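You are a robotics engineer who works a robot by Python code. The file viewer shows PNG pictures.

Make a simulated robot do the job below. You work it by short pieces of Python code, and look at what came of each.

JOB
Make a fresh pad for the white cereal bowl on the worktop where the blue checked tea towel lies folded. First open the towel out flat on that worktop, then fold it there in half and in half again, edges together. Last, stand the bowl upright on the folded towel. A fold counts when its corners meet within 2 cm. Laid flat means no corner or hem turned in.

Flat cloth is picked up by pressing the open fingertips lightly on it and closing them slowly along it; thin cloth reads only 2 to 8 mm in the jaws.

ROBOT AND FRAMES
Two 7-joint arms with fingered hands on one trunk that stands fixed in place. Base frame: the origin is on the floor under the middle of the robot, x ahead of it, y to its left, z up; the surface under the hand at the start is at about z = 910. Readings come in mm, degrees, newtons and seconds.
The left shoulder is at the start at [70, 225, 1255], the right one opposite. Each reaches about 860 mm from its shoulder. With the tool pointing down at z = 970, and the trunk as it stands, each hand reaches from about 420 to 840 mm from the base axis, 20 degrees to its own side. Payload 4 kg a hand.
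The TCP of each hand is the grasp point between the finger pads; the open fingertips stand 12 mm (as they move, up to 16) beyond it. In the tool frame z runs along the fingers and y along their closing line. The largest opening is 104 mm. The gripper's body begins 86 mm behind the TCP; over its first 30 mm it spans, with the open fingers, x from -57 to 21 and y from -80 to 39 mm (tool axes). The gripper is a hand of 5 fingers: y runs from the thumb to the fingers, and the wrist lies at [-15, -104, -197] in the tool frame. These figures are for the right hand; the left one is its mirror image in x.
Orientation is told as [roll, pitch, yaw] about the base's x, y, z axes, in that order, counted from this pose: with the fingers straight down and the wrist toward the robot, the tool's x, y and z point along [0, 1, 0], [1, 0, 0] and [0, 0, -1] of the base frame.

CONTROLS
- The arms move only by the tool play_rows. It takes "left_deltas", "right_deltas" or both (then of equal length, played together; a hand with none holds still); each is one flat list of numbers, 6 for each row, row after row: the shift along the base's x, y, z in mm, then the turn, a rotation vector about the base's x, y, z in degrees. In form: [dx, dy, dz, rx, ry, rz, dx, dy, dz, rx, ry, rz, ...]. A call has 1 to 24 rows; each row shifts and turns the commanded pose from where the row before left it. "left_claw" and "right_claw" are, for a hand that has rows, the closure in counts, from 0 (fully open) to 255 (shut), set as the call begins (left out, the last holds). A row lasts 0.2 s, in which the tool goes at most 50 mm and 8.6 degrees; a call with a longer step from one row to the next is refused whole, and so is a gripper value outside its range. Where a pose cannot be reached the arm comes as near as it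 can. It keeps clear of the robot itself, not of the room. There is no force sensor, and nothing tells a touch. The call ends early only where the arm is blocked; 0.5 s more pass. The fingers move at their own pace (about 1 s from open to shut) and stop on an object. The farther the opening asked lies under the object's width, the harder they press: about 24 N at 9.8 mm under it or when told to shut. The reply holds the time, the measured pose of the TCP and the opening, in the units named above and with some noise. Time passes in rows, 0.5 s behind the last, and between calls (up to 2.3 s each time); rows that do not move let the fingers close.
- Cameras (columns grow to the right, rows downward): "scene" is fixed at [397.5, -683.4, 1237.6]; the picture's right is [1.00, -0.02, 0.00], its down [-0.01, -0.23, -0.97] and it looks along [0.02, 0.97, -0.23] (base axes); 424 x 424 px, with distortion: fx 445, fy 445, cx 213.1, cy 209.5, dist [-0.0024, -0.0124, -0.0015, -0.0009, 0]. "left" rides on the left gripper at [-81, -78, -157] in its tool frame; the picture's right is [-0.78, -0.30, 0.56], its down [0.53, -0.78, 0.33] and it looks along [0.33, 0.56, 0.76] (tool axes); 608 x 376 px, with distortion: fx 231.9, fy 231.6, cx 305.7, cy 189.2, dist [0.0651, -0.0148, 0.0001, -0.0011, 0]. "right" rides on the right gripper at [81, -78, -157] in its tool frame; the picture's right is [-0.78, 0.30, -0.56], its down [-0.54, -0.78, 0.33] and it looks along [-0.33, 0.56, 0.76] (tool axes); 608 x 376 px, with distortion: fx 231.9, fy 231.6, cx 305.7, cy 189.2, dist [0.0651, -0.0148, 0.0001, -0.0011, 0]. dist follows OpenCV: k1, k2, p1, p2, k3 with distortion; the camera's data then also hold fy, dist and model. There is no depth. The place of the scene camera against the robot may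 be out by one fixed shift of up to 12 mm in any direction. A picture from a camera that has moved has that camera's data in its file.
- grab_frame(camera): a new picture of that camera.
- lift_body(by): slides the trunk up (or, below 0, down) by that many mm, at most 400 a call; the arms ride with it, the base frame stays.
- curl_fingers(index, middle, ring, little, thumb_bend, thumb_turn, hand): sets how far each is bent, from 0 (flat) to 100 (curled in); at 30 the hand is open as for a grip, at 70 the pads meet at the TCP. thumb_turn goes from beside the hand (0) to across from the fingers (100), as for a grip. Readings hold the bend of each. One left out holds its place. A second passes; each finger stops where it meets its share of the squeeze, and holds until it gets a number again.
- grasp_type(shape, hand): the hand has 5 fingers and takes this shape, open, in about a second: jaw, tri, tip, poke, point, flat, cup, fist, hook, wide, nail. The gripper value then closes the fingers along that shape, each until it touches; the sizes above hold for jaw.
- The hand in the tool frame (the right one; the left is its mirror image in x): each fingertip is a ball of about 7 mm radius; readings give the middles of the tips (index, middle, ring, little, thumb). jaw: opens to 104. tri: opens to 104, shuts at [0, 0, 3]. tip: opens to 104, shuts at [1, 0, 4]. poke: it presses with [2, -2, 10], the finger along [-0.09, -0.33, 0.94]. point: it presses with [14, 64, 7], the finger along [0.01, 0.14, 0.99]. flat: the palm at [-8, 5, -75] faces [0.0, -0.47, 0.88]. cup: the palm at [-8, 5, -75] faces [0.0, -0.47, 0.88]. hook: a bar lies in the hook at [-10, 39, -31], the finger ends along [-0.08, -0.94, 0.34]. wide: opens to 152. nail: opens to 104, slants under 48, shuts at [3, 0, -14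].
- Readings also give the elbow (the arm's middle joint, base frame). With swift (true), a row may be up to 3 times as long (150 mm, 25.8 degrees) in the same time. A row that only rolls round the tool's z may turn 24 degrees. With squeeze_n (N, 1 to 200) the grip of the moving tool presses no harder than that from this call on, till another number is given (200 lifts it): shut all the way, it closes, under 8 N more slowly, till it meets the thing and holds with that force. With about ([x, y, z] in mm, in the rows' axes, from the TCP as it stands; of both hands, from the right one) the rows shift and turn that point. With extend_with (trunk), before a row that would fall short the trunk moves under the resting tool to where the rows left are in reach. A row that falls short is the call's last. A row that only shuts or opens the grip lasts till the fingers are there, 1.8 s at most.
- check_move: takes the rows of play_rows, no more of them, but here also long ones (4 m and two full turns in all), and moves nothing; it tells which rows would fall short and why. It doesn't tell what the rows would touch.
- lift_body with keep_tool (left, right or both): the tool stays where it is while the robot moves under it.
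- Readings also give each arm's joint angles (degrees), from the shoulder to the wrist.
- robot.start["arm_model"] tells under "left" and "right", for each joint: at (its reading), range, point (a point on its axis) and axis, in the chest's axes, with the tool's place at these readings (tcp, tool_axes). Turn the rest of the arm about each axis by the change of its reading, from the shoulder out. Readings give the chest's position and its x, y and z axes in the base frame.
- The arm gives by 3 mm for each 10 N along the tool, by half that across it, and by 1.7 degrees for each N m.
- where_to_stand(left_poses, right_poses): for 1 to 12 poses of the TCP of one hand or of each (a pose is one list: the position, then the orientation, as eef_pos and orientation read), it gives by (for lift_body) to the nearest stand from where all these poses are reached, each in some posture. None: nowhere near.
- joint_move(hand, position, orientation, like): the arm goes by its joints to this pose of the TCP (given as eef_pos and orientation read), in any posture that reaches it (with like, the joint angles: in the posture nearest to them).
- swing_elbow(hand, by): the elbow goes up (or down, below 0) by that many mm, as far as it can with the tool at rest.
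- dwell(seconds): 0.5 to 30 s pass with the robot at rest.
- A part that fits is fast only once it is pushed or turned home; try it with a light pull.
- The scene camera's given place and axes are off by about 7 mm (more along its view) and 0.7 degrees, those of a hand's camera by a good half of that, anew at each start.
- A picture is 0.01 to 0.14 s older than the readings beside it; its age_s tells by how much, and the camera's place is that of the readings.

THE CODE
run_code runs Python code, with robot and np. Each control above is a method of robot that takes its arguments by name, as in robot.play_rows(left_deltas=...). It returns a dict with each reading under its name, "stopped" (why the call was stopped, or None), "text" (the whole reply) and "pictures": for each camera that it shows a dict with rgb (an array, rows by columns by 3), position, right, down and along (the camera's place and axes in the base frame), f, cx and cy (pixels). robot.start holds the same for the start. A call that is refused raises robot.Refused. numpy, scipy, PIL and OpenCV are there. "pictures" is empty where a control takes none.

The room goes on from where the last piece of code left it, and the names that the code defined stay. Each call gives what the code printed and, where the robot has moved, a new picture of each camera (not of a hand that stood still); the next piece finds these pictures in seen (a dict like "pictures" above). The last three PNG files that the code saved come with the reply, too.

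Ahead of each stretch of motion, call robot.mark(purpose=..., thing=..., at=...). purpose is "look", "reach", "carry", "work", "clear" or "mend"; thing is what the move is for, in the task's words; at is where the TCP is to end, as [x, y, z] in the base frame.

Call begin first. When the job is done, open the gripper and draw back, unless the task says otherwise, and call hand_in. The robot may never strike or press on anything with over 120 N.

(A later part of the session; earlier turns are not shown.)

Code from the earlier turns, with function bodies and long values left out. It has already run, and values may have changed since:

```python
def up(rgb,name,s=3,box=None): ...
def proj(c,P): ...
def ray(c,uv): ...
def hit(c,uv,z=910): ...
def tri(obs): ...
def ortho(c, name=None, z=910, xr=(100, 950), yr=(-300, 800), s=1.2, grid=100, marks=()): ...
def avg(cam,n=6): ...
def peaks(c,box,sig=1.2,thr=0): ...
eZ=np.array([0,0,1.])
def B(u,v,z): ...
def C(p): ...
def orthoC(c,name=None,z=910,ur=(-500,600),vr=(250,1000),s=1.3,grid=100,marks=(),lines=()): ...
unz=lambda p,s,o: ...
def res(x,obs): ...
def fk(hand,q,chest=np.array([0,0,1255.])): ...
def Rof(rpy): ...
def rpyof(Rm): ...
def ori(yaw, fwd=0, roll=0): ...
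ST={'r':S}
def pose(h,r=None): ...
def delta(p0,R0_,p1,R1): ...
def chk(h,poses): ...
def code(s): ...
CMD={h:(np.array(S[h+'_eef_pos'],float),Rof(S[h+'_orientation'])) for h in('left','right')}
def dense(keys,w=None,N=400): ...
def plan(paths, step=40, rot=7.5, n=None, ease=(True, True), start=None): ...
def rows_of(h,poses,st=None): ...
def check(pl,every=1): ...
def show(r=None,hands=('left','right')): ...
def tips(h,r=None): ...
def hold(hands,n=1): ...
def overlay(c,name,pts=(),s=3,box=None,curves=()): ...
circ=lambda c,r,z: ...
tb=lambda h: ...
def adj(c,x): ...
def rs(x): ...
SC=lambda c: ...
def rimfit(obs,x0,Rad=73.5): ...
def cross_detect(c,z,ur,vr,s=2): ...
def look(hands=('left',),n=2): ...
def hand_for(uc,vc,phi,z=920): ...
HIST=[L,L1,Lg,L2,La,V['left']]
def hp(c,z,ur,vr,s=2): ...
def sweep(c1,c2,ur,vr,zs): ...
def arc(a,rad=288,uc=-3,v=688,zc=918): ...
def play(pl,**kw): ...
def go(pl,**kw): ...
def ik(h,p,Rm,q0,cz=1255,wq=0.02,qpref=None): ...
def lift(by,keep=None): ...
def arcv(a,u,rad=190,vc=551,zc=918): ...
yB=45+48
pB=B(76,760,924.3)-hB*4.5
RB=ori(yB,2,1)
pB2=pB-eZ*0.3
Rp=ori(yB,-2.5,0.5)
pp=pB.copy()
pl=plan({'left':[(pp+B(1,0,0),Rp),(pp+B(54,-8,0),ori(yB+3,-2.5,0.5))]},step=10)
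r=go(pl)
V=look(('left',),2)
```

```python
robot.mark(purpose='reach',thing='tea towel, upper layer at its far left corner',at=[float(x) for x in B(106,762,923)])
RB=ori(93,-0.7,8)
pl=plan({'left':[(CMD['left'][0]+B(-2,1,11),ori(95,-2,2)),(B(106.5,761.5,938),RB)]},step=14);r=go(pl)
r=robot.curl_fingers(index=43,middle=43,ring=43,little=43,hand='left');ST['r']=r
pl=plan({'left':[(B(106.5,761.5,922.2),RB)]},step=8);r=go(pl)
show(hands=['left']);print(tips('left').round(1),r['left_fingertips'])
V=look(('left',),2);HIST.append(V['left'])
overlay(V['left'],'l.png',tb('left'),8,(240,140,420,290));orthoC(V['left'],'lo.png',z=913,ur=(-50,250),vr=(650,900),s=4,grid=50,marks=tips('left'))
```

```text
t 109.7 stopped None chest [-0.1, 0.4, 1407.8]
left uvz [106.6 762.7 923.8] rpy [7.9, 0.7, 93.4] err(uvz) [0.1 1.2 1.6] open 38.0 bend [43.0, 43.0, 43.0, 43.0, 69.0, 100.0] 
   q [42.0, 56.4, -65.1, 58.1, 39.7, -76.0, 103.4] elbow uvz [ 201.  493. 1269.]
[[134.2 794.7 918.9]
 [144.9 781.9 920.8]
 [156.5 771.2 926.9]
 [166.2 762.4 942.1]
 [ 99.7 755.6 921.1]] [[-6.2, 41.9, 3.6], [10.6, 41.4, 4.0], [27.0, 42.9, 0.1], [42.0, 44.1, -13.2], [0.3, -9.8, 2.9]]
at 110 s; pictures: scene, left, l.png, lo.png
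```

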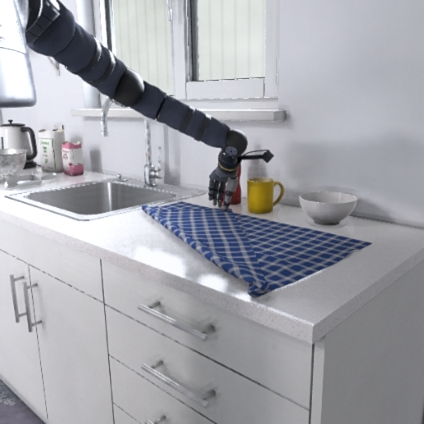

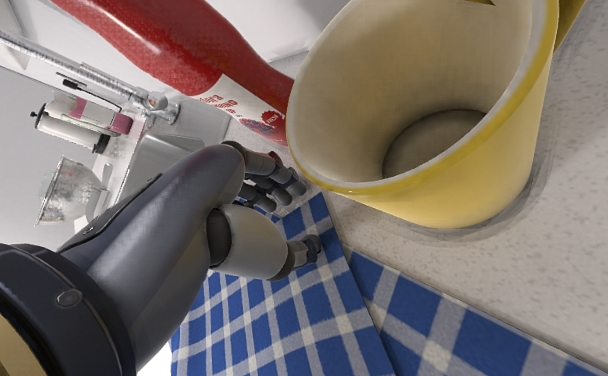

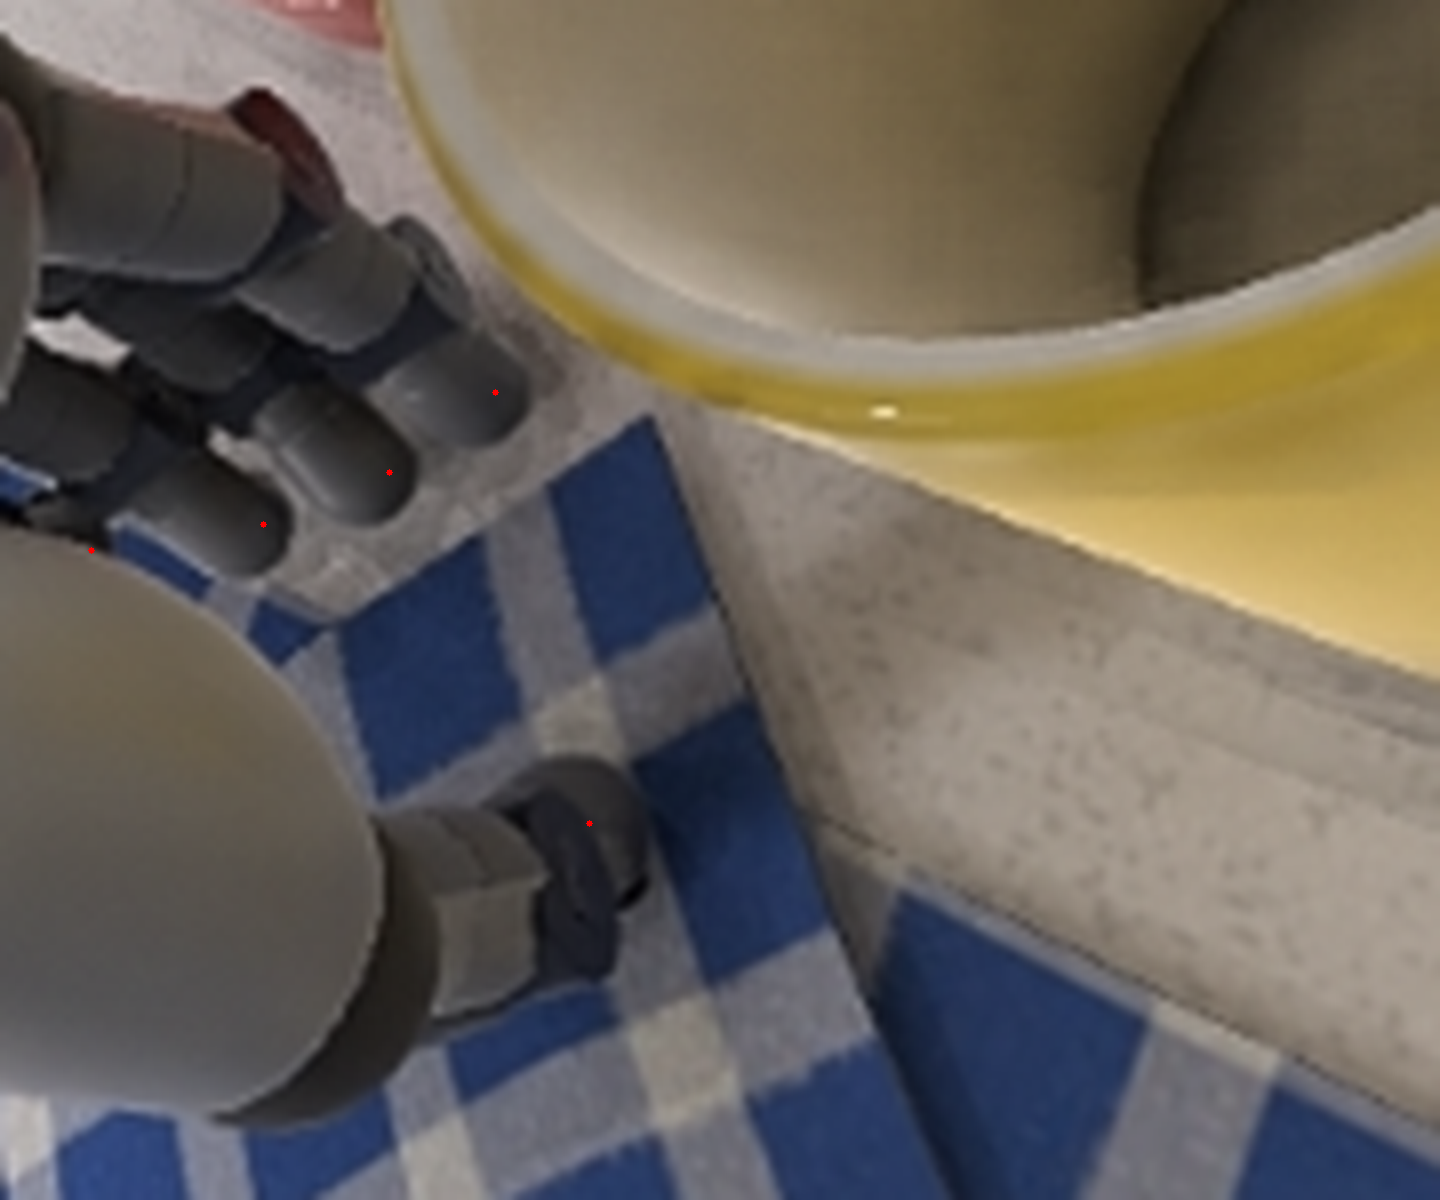

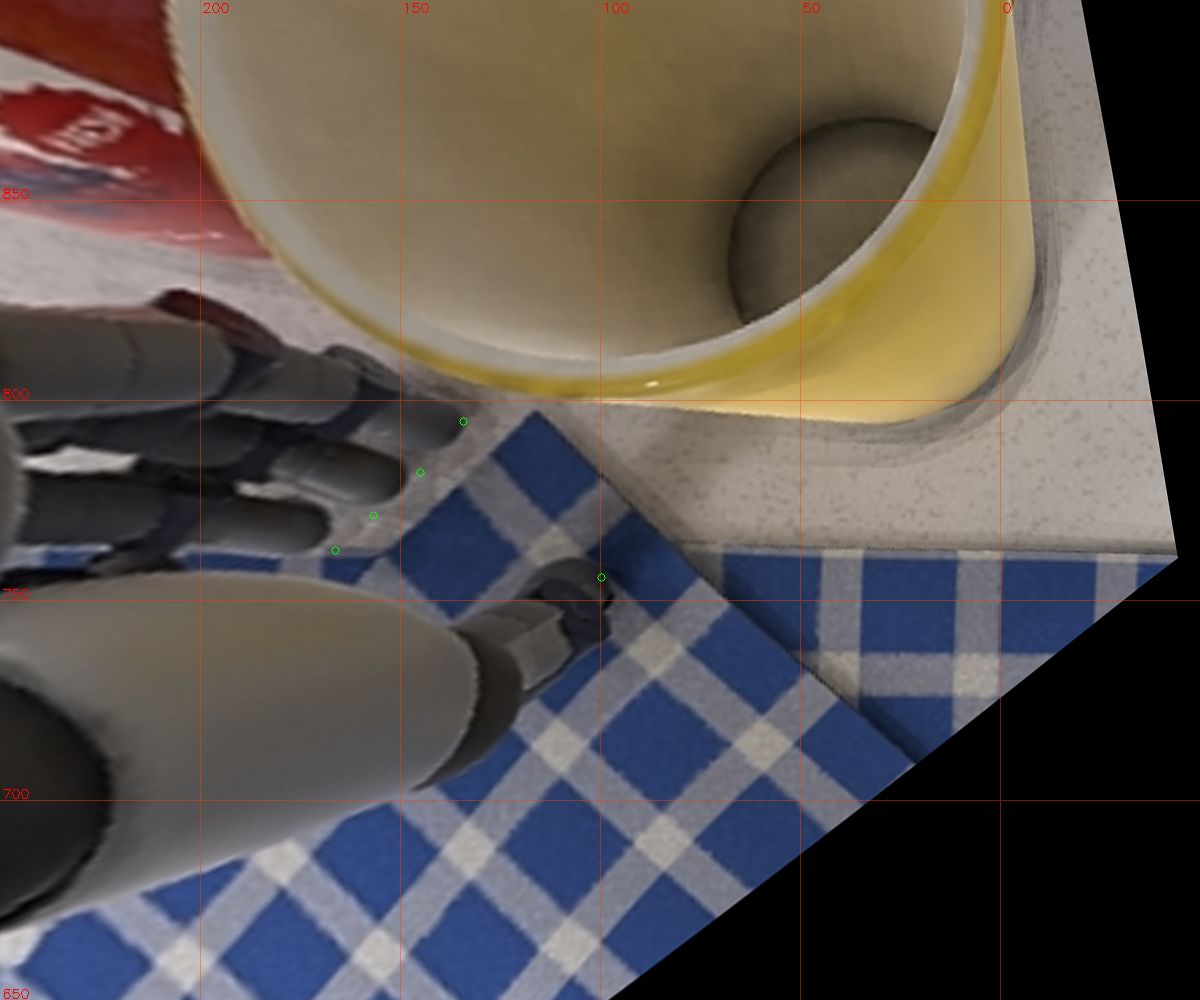

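```python
r=robot.curl_fingers(index=66,middle=66,ring=66,little=66,hand='left');ST['r']=r
show(hands=['left']);print(tips('left').round(1),r['left_fingertips'])
V=look(('left',),2);HIST.append(V['left'])
overlay(V['left'],'l.png',tb('left'),8,(240,140,420,290))
```

```text
t 111.0 stopped None chest [-1.1, 0.0, 1408.5]
left uvz [108.1 762.5 926.2] rpy [7.7, 0.1, 93.5] err(uvz) [1.6 1.  4. ] open 26.8 bend [50.0, 65.0, 66.0, 53.0, 68.0, 100.0] 
   q [42.0, 56.6, -65.2, 58.5, 39.2, -76.4, 103.9] elbow uvz [ 200.  496. 1270.]
[[124.2 789.1 917.8]
 [125.8 762.6 923.1]
 [135.  750.8 929.5]
 [159.6 746.1 940.7]
 [101.2 755.5 923.4]] [[-10.3, 29.7, 7.0], [11.1, 13.3, 4.6], [26.8, 12.4, 0.3], [47.9, 27.7, -8.2], [0.3, -9.8, 2.9]]
at 111 s; pictures: scene, left, l.png
```

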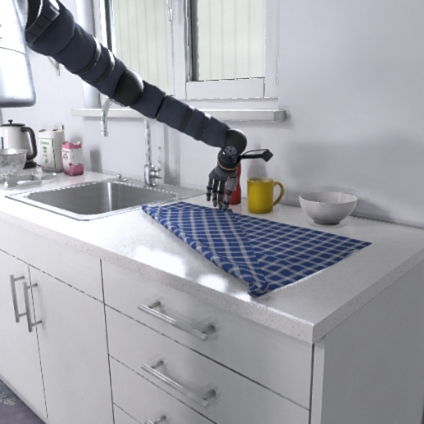

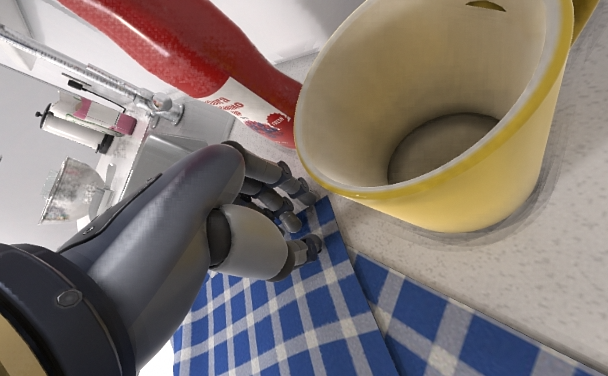

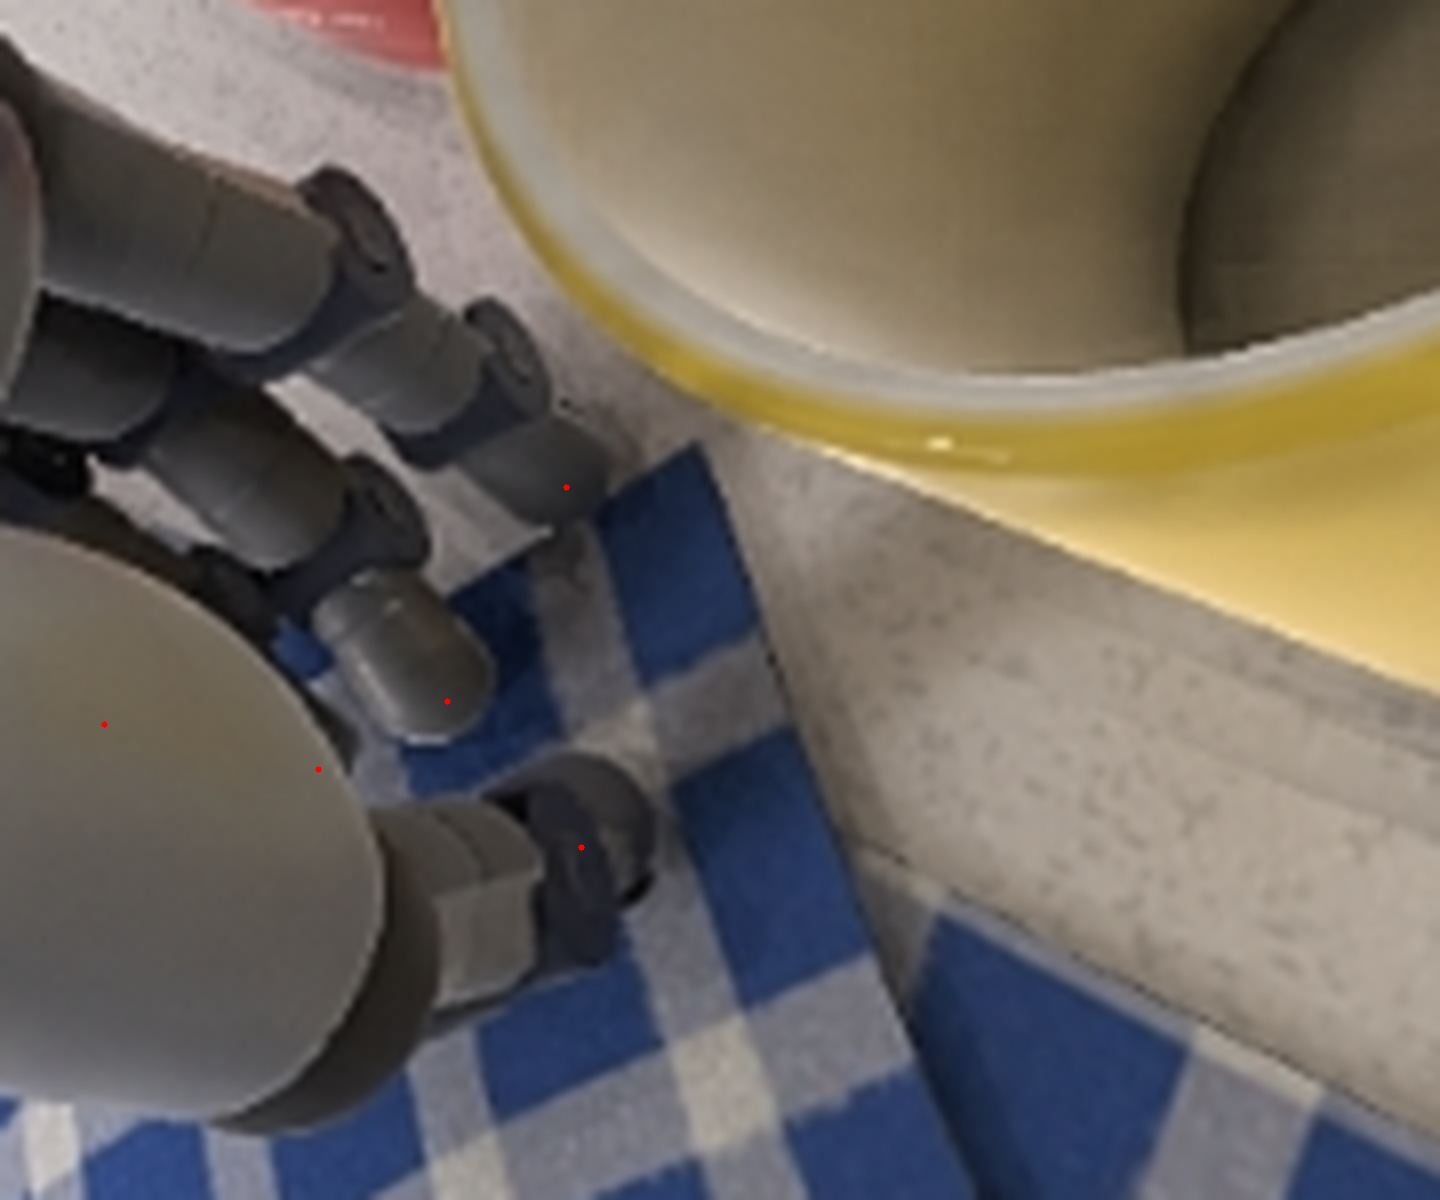

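```python
r=play({'left':[(B(106.5,761.5,923.3),RB)]})
r=robot.curl_fingers(index=58,hand='left');ST['r']=r
show(hands=['left']);print(tips('left').round(1),r['left_fingertips'])
V=look(('left',),2);HIST.append(V['left'])
overlay(V['left'],'l.png',tb('left'),8,(240,140,420,290))
```

```text
t 113.0 stopped None chest [0.2, 0.0, 1407.5]
left uvz [105.4 762.2 924. ] rpy [8.0, 0.6, 93.2] err(uvz) [-1.1  0.7  0.7] open 20.5 bend [56.0, 66.0, 66.0, 66.0, 68.0, 100.0] 
   q [42.0, 56.5, -65.1, 58.4, 39.6, -76.1, 103.6] elbow uvz [ 201.  495. 1267.]
[[122.7 780.6 919.2]
 [123.1 762.4 920.9]
 [132.4 750.7 927.3]
 [144.  741.7 941.1]
 [ 98.6 755.1 921.3]] [[-2.8, 25.2, 4.2], [11.1, 13.3, 4.6], [26.8, 12.4, 0.3], [43.0, 14.9, -11.4], [0.3, -9.8, 2.9]]
at 113 s; pictures: scene, left, l.png
```

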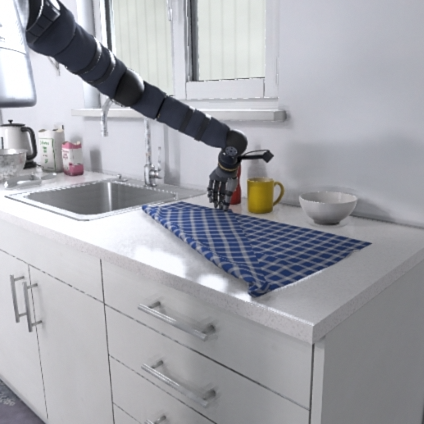

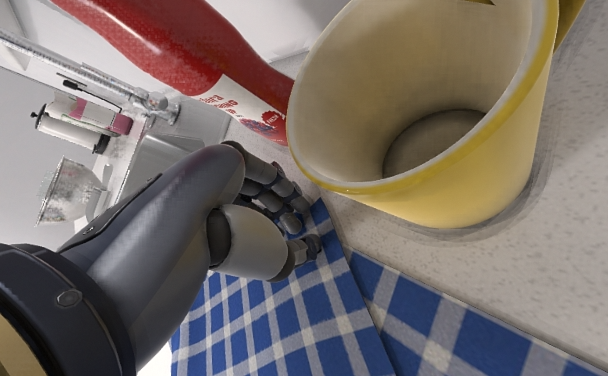

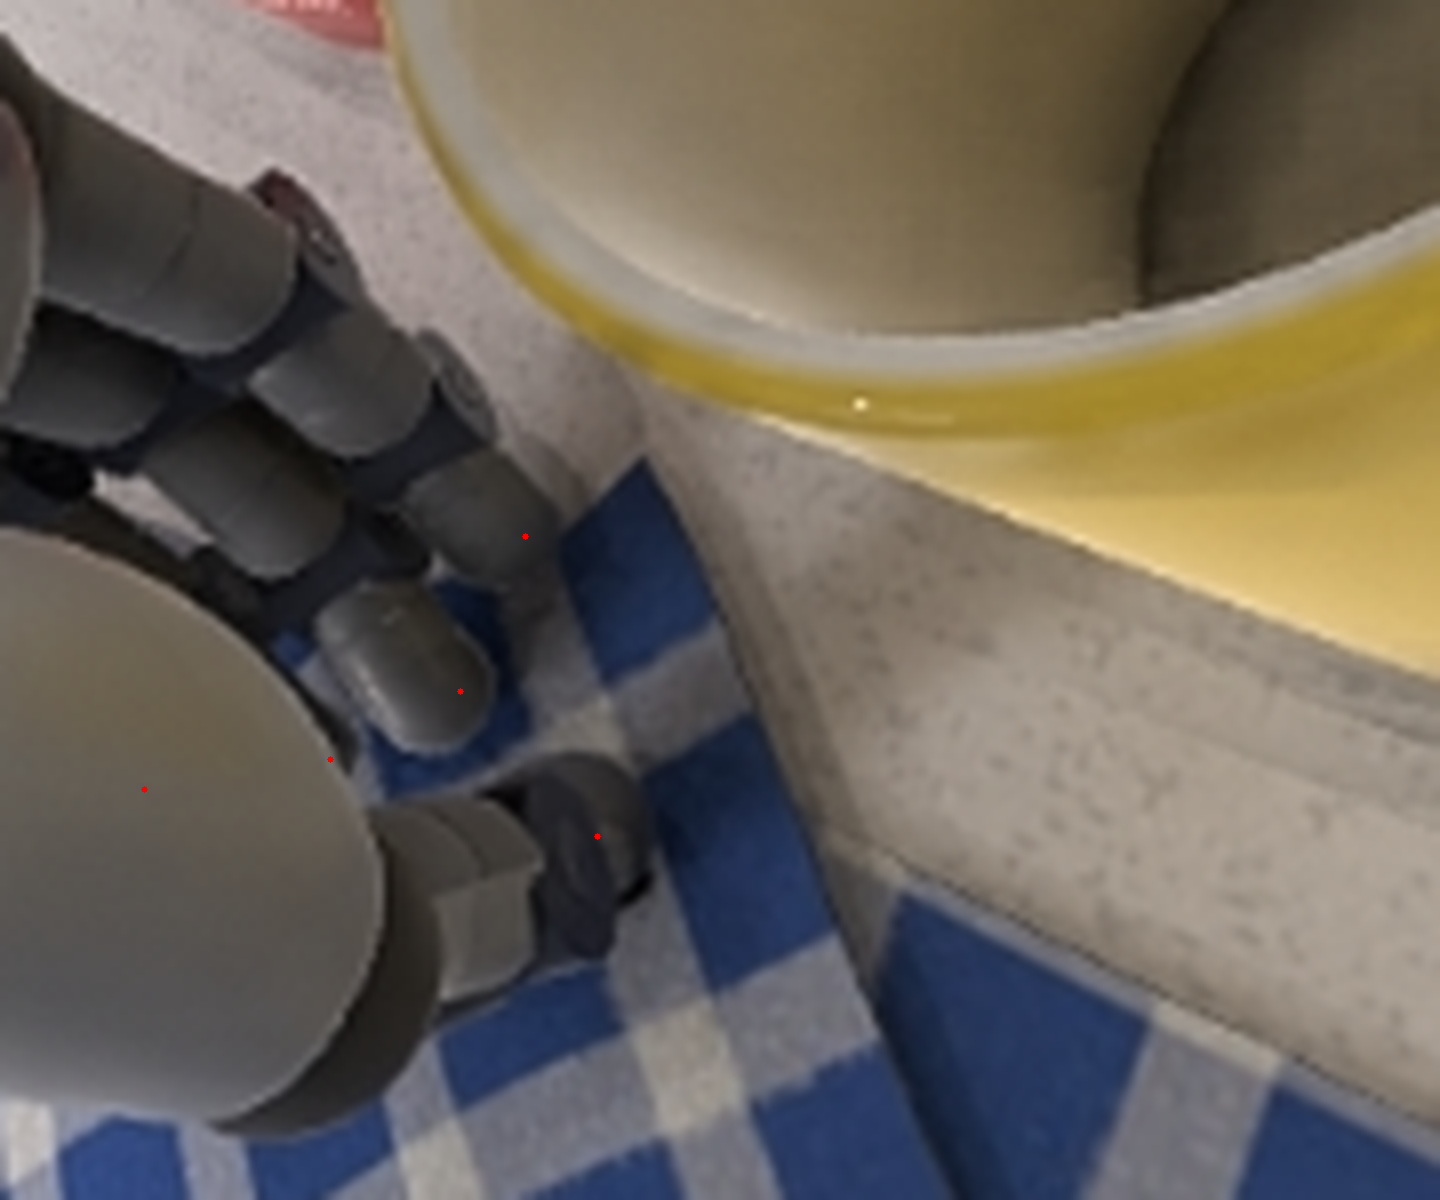

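```python
r=robot.curl_fingers(middle=52,ring=52,hand='left');ST['r']=r
r=robot.curl_fingers(index=64,middle=58,ring=58,hand='left');ST['r']=r
show(hands=['left']);print(tips('left').round(1),r['left_fingertips'])
V=look(('left',),2);HIST.append(V['left'])
overlay(V['left'],'l.png',tb('left'),8,(240,140,420,290))
```

```text
t 115.3 stopped None chest [0.0, -0.2, 1407.5]
left uvz [105.7 762.  923.2] rpy [7.9, 0.8, 93.3] err(uvz) [-0.8  0.5 -0.1] open 9.8 bend [65.0, 57.0, 57.0, 66.0, 68.0, 100.0] 
   q [42.0, 56.5, -65.1, 58.4, 39.7, -76.1, 103.5] elbow uvz [ 201.  495. 1267.]
[[111.8 774.8 918.4]
 [130.7 769.7 920.4]
 [141.6 758.8 926.8]
 [144.3 741.5 940.2]
 [ 98.  754.9 920.2]] [[-6.0, 13.1, 3.8], [10.5, 23.8, 3.9], [26.6, 24.6, -0.3], [43.0, 14.9, -11.4], [-0.2, -10.5, 3.1]]
at 115 s; pictures: scene, left, l.png
```

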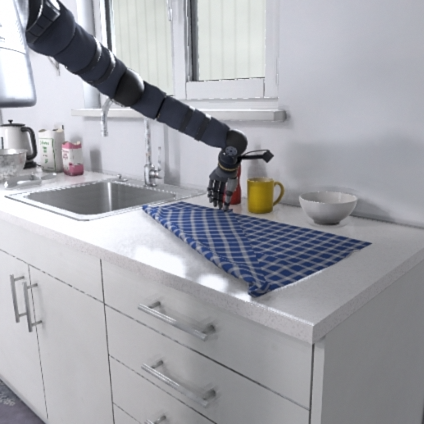

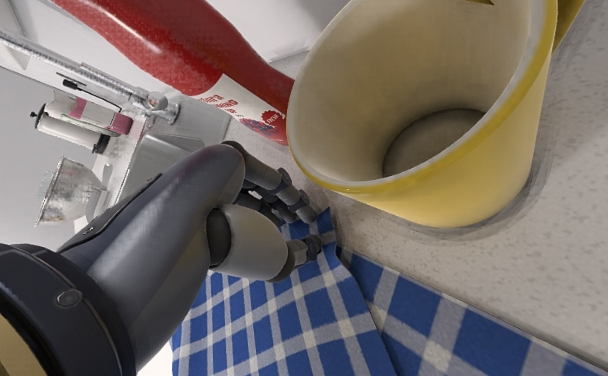

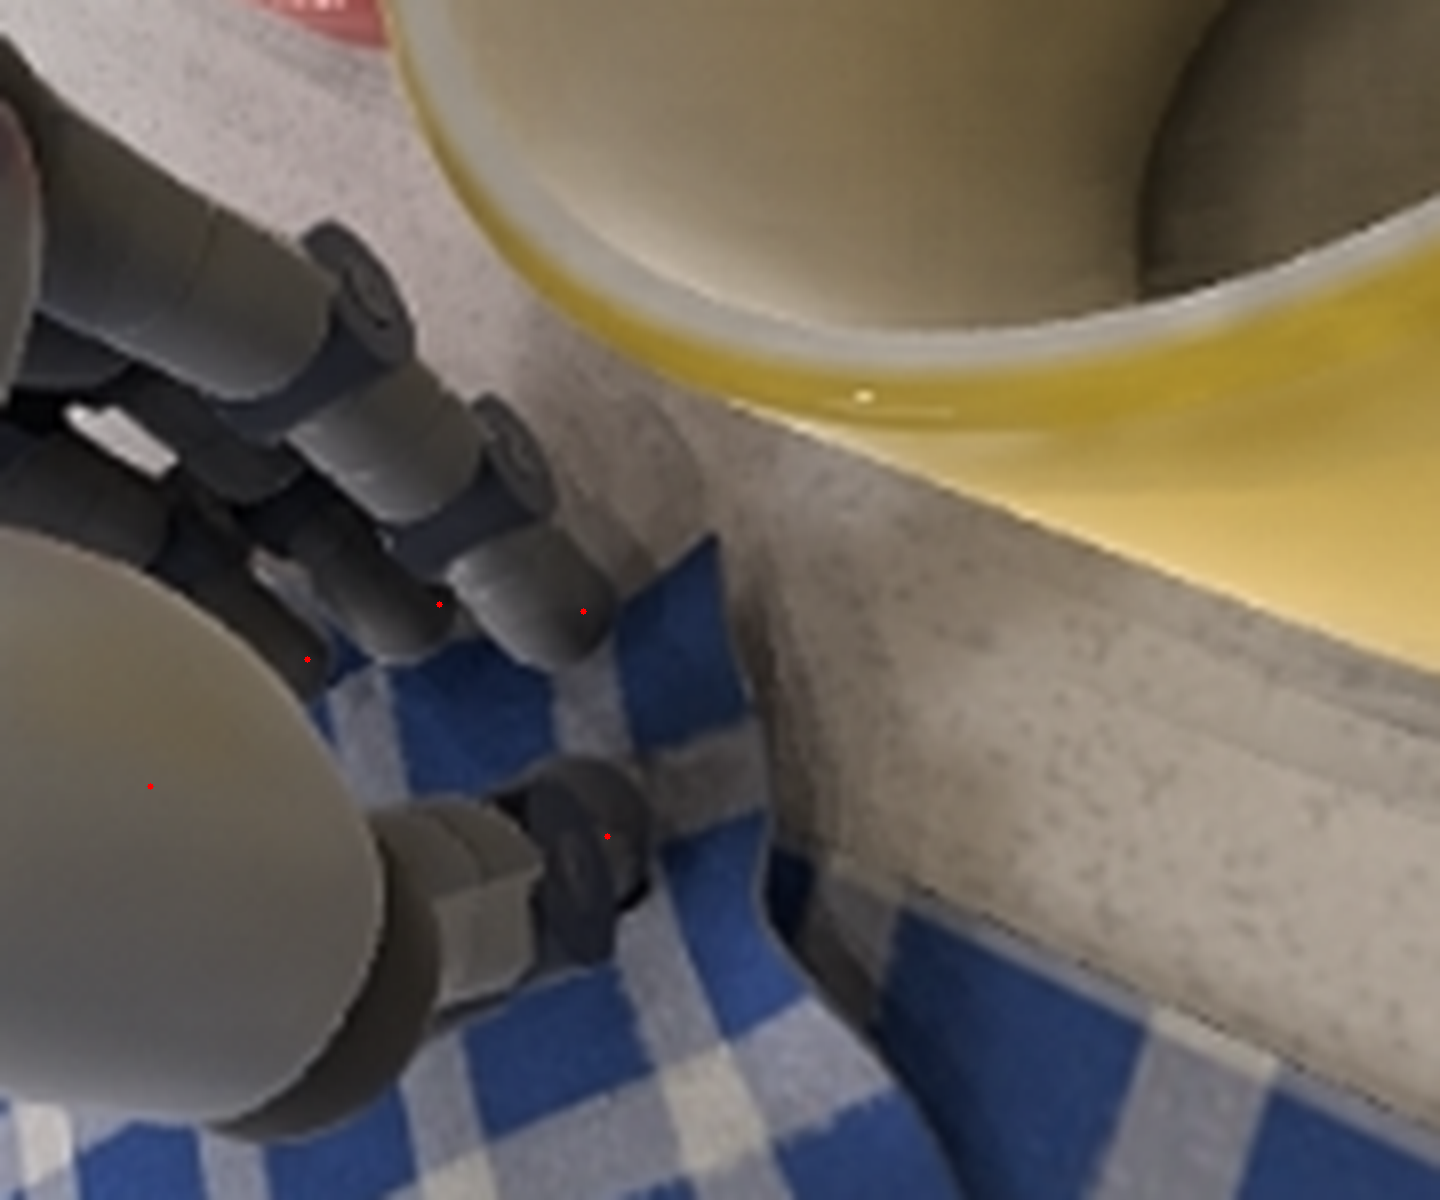

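```python
r=robot.curl_fingers(index=55,middle=48,ring=48,little=50,hand='left');ST['r']=r
r=robot.curl_fingers(index=45,middle=42,ring=42,hand='left');ST['r']=r
show(hands=['left']);print(tips('left').round(1),r['left_fingertips'])
V=look(('left',),2);HIST.append(V['left'])
overlay(V['left'],'l.png',tb('left'),8,(240,140,420,290))
```

```text
t 117.9 stopped None chest [0.1, 0.0, 1407.5]
left uvz [106.6 762.2 924. ] rpy [8.0, 0.6, 93.5] err(uvz) [0.1 0.7 0.7] open 36.4 bend [44.0, 42.0, 42.0, 50.0, 68.0, 100.0] 
   q [42.0, 56.5, -65.1, 58.4, 39.6, -76.1, 103.5] elbow uvz [ 201.  495. 1267.]
[[133.  793.3 918.7]
 [146.2 781.6 921. ]
 [157.  771.  927.2]
 [160.6 754.7 941.3]
 [ 98.8 755.  921. ]] [[-6.4, 40.5, 4.0], [11.3, 42.6, 4.2], [27.1, 43.6, 0.1], [43.5, 35.3, -11.7], [-0.2, -10.5, 3.1]]
at 118 s; pictures: scene, left, l.png
```

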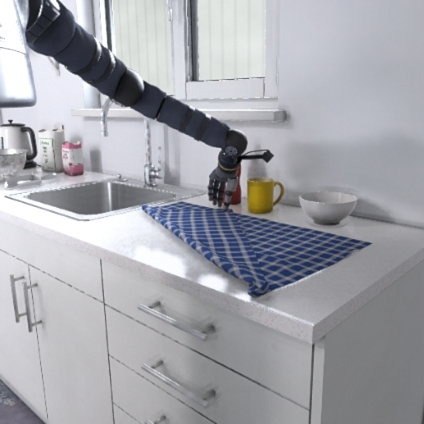

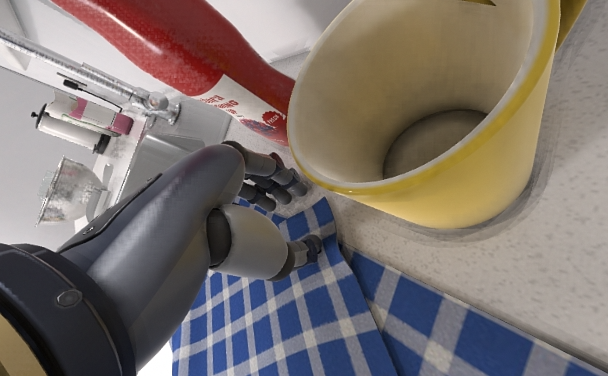

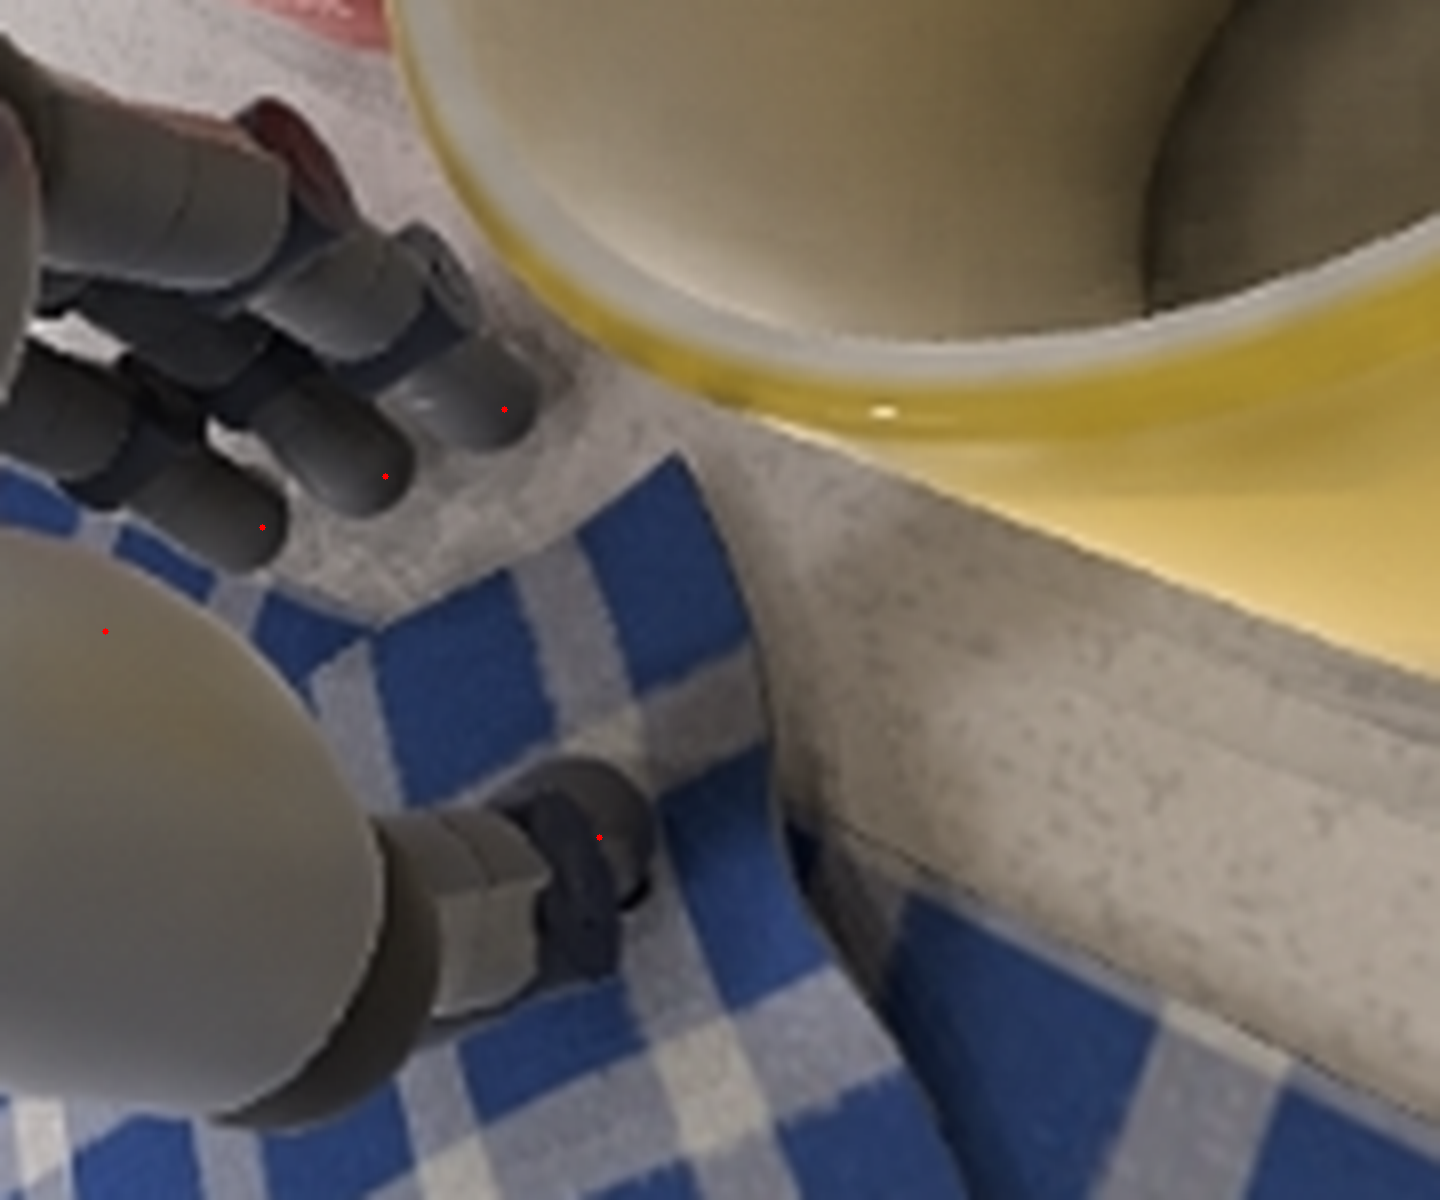

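```python
RB=ori(93,-0.3,8)
r=play({'left':[(B(106.5,761.5,928),RB)]})
r=robot.curl_fingers(thumb_bend=48,index=43,hand='left');ST['r']=r
r=play({'left':[(B(106.5,761.5,925),RB),(B(106.5,761.5,923.0),RB)]});print(tips('left').round(1),C(pose('left')[0]))
r=robot.curl_fingers(index=52,middle=46,ring=46,hand='left');ST['r']=r
r=robot.curl_fingers(index=60,middle=53,ring=53,hand='left');ST['r']=r
show(hands=['left']);print(tips('left').round(1),r['left_fingertips'])
V=look(('left',),2);HIST.append(V['left'])
overlay(V['left'],'l.png',tb('left'),8,(240,160,420,320))
```

```text
[[132.8 794.  919.1]
 [145.8 782.1 921.1]
 [156.7 771.6 927.3]
 [160.3 755.2 941.3]
 [ 79.1 737.1 920.7]] [106.28 762.33 923.9 ]
t 122.2 stopped None chest [-0.1, 0.0, 1407.5]
left uvz [107.8 763.7 924.4] rpy [7.9, 0.1, 93.0] err(uvz) [1.3 2.2 1.4] open 43.5 bend [59.0, 53.0, 53.0, 50.0, 48.0, 100.0] 
   q [41.8, 56.6, -65.1, 58.7, 39.0, -76.0, 103.8] elbow uvz [ 203.  494. 1270.]
[[120.5 782.2 919.4]
 [136.8 775.2 921.6]
 [147.8 763.6 928.4]
 [161.8 756.6 941.9]
 [ 80.7 738.6 921.1]] [[-5.9, 21.8, 4.2], [10.4, 29.2, 4.2], [27.2, 29.6, -0.3], [43.5, 35.3, -11.7], [0.1, -37.0, 3.4]]
at 122 s; pictures: scene, left, l.png
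```

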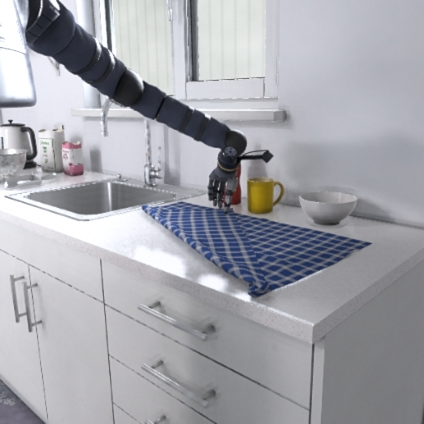

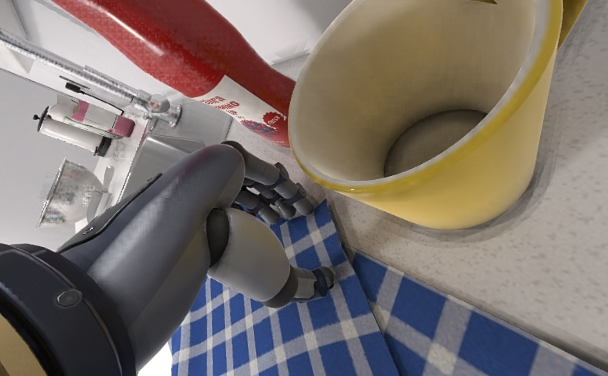

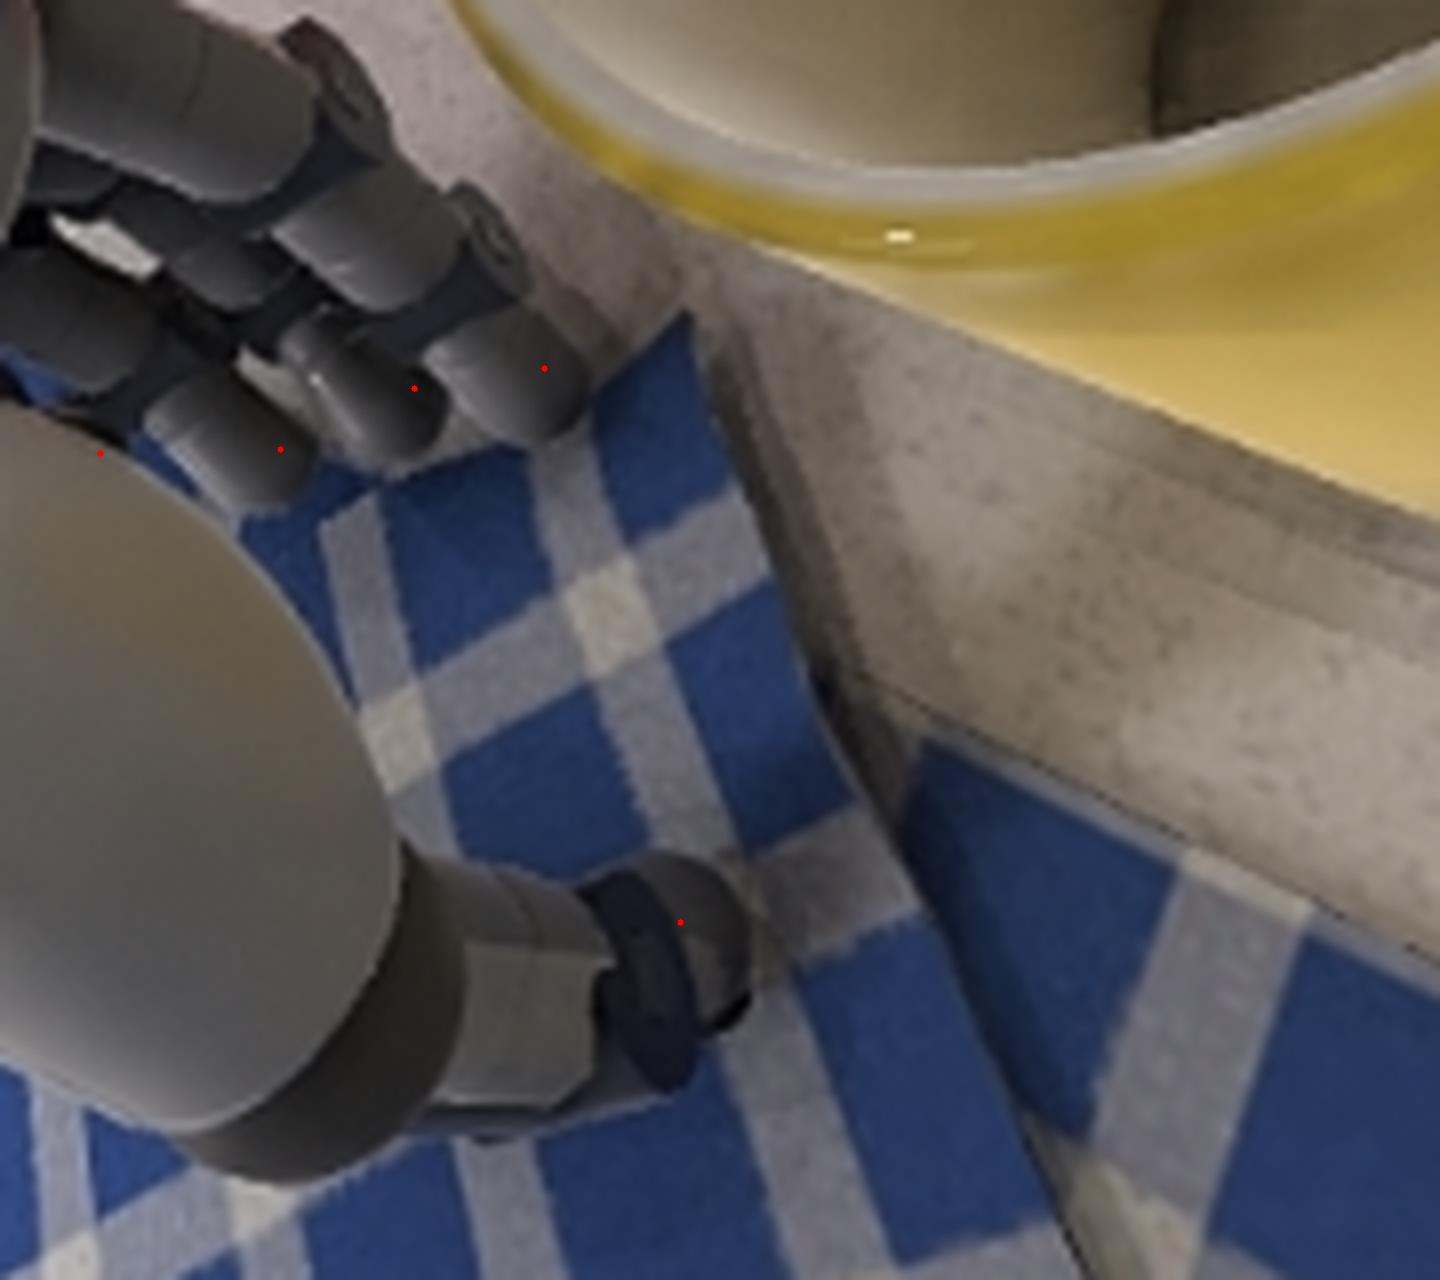

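```python
r=robot.curl_fingers(index=70,middle=63,ring=63,hand='left');ST['r']=r
show(hands=['left']);print(tips('left').round(1),r['left_fingertips'])
V=look(('left',),2);HIST.append(V['left'])
overlay(V['left'],'l.png',tb('left'),8,(240,160,420,320));up(V['scene']['rgb'],'s.png',14,(170,170,270,235))
```

```text
t 123.1 stopped None chest [-0.3, -0.1, 1407.5]
left uvz [108.5 762.3 925.5] rpy [7.8, 0.1, 93.0] err(uvz) [2.  0.8 2.5] open 38.4 bend [62.0, 62.0, 63.0, 50.0, 50.0, 100.0] 
   q [41.8, 56.7, -65.1, 58.7, 39.0, -76.0, 103.8] elbow uvz [ 203.  494. 1270.]
[[116.1 777.5 919.4]
 [128.6 764.8 923.2]
 [139.1 754.1 928.8]
 [162.5 755.1 942.9]
 [ 81.3 737.1 922.2]] [[-7.0, 15.9, 5.2], [11.2, 16.7, 3.8], [26.8, 17.3, 0.3], [43.5, 35.3, -11.7], [0.1, -37.0, 3.4]]
at 123 s; pictures: scene, left, l.png, s.png
```

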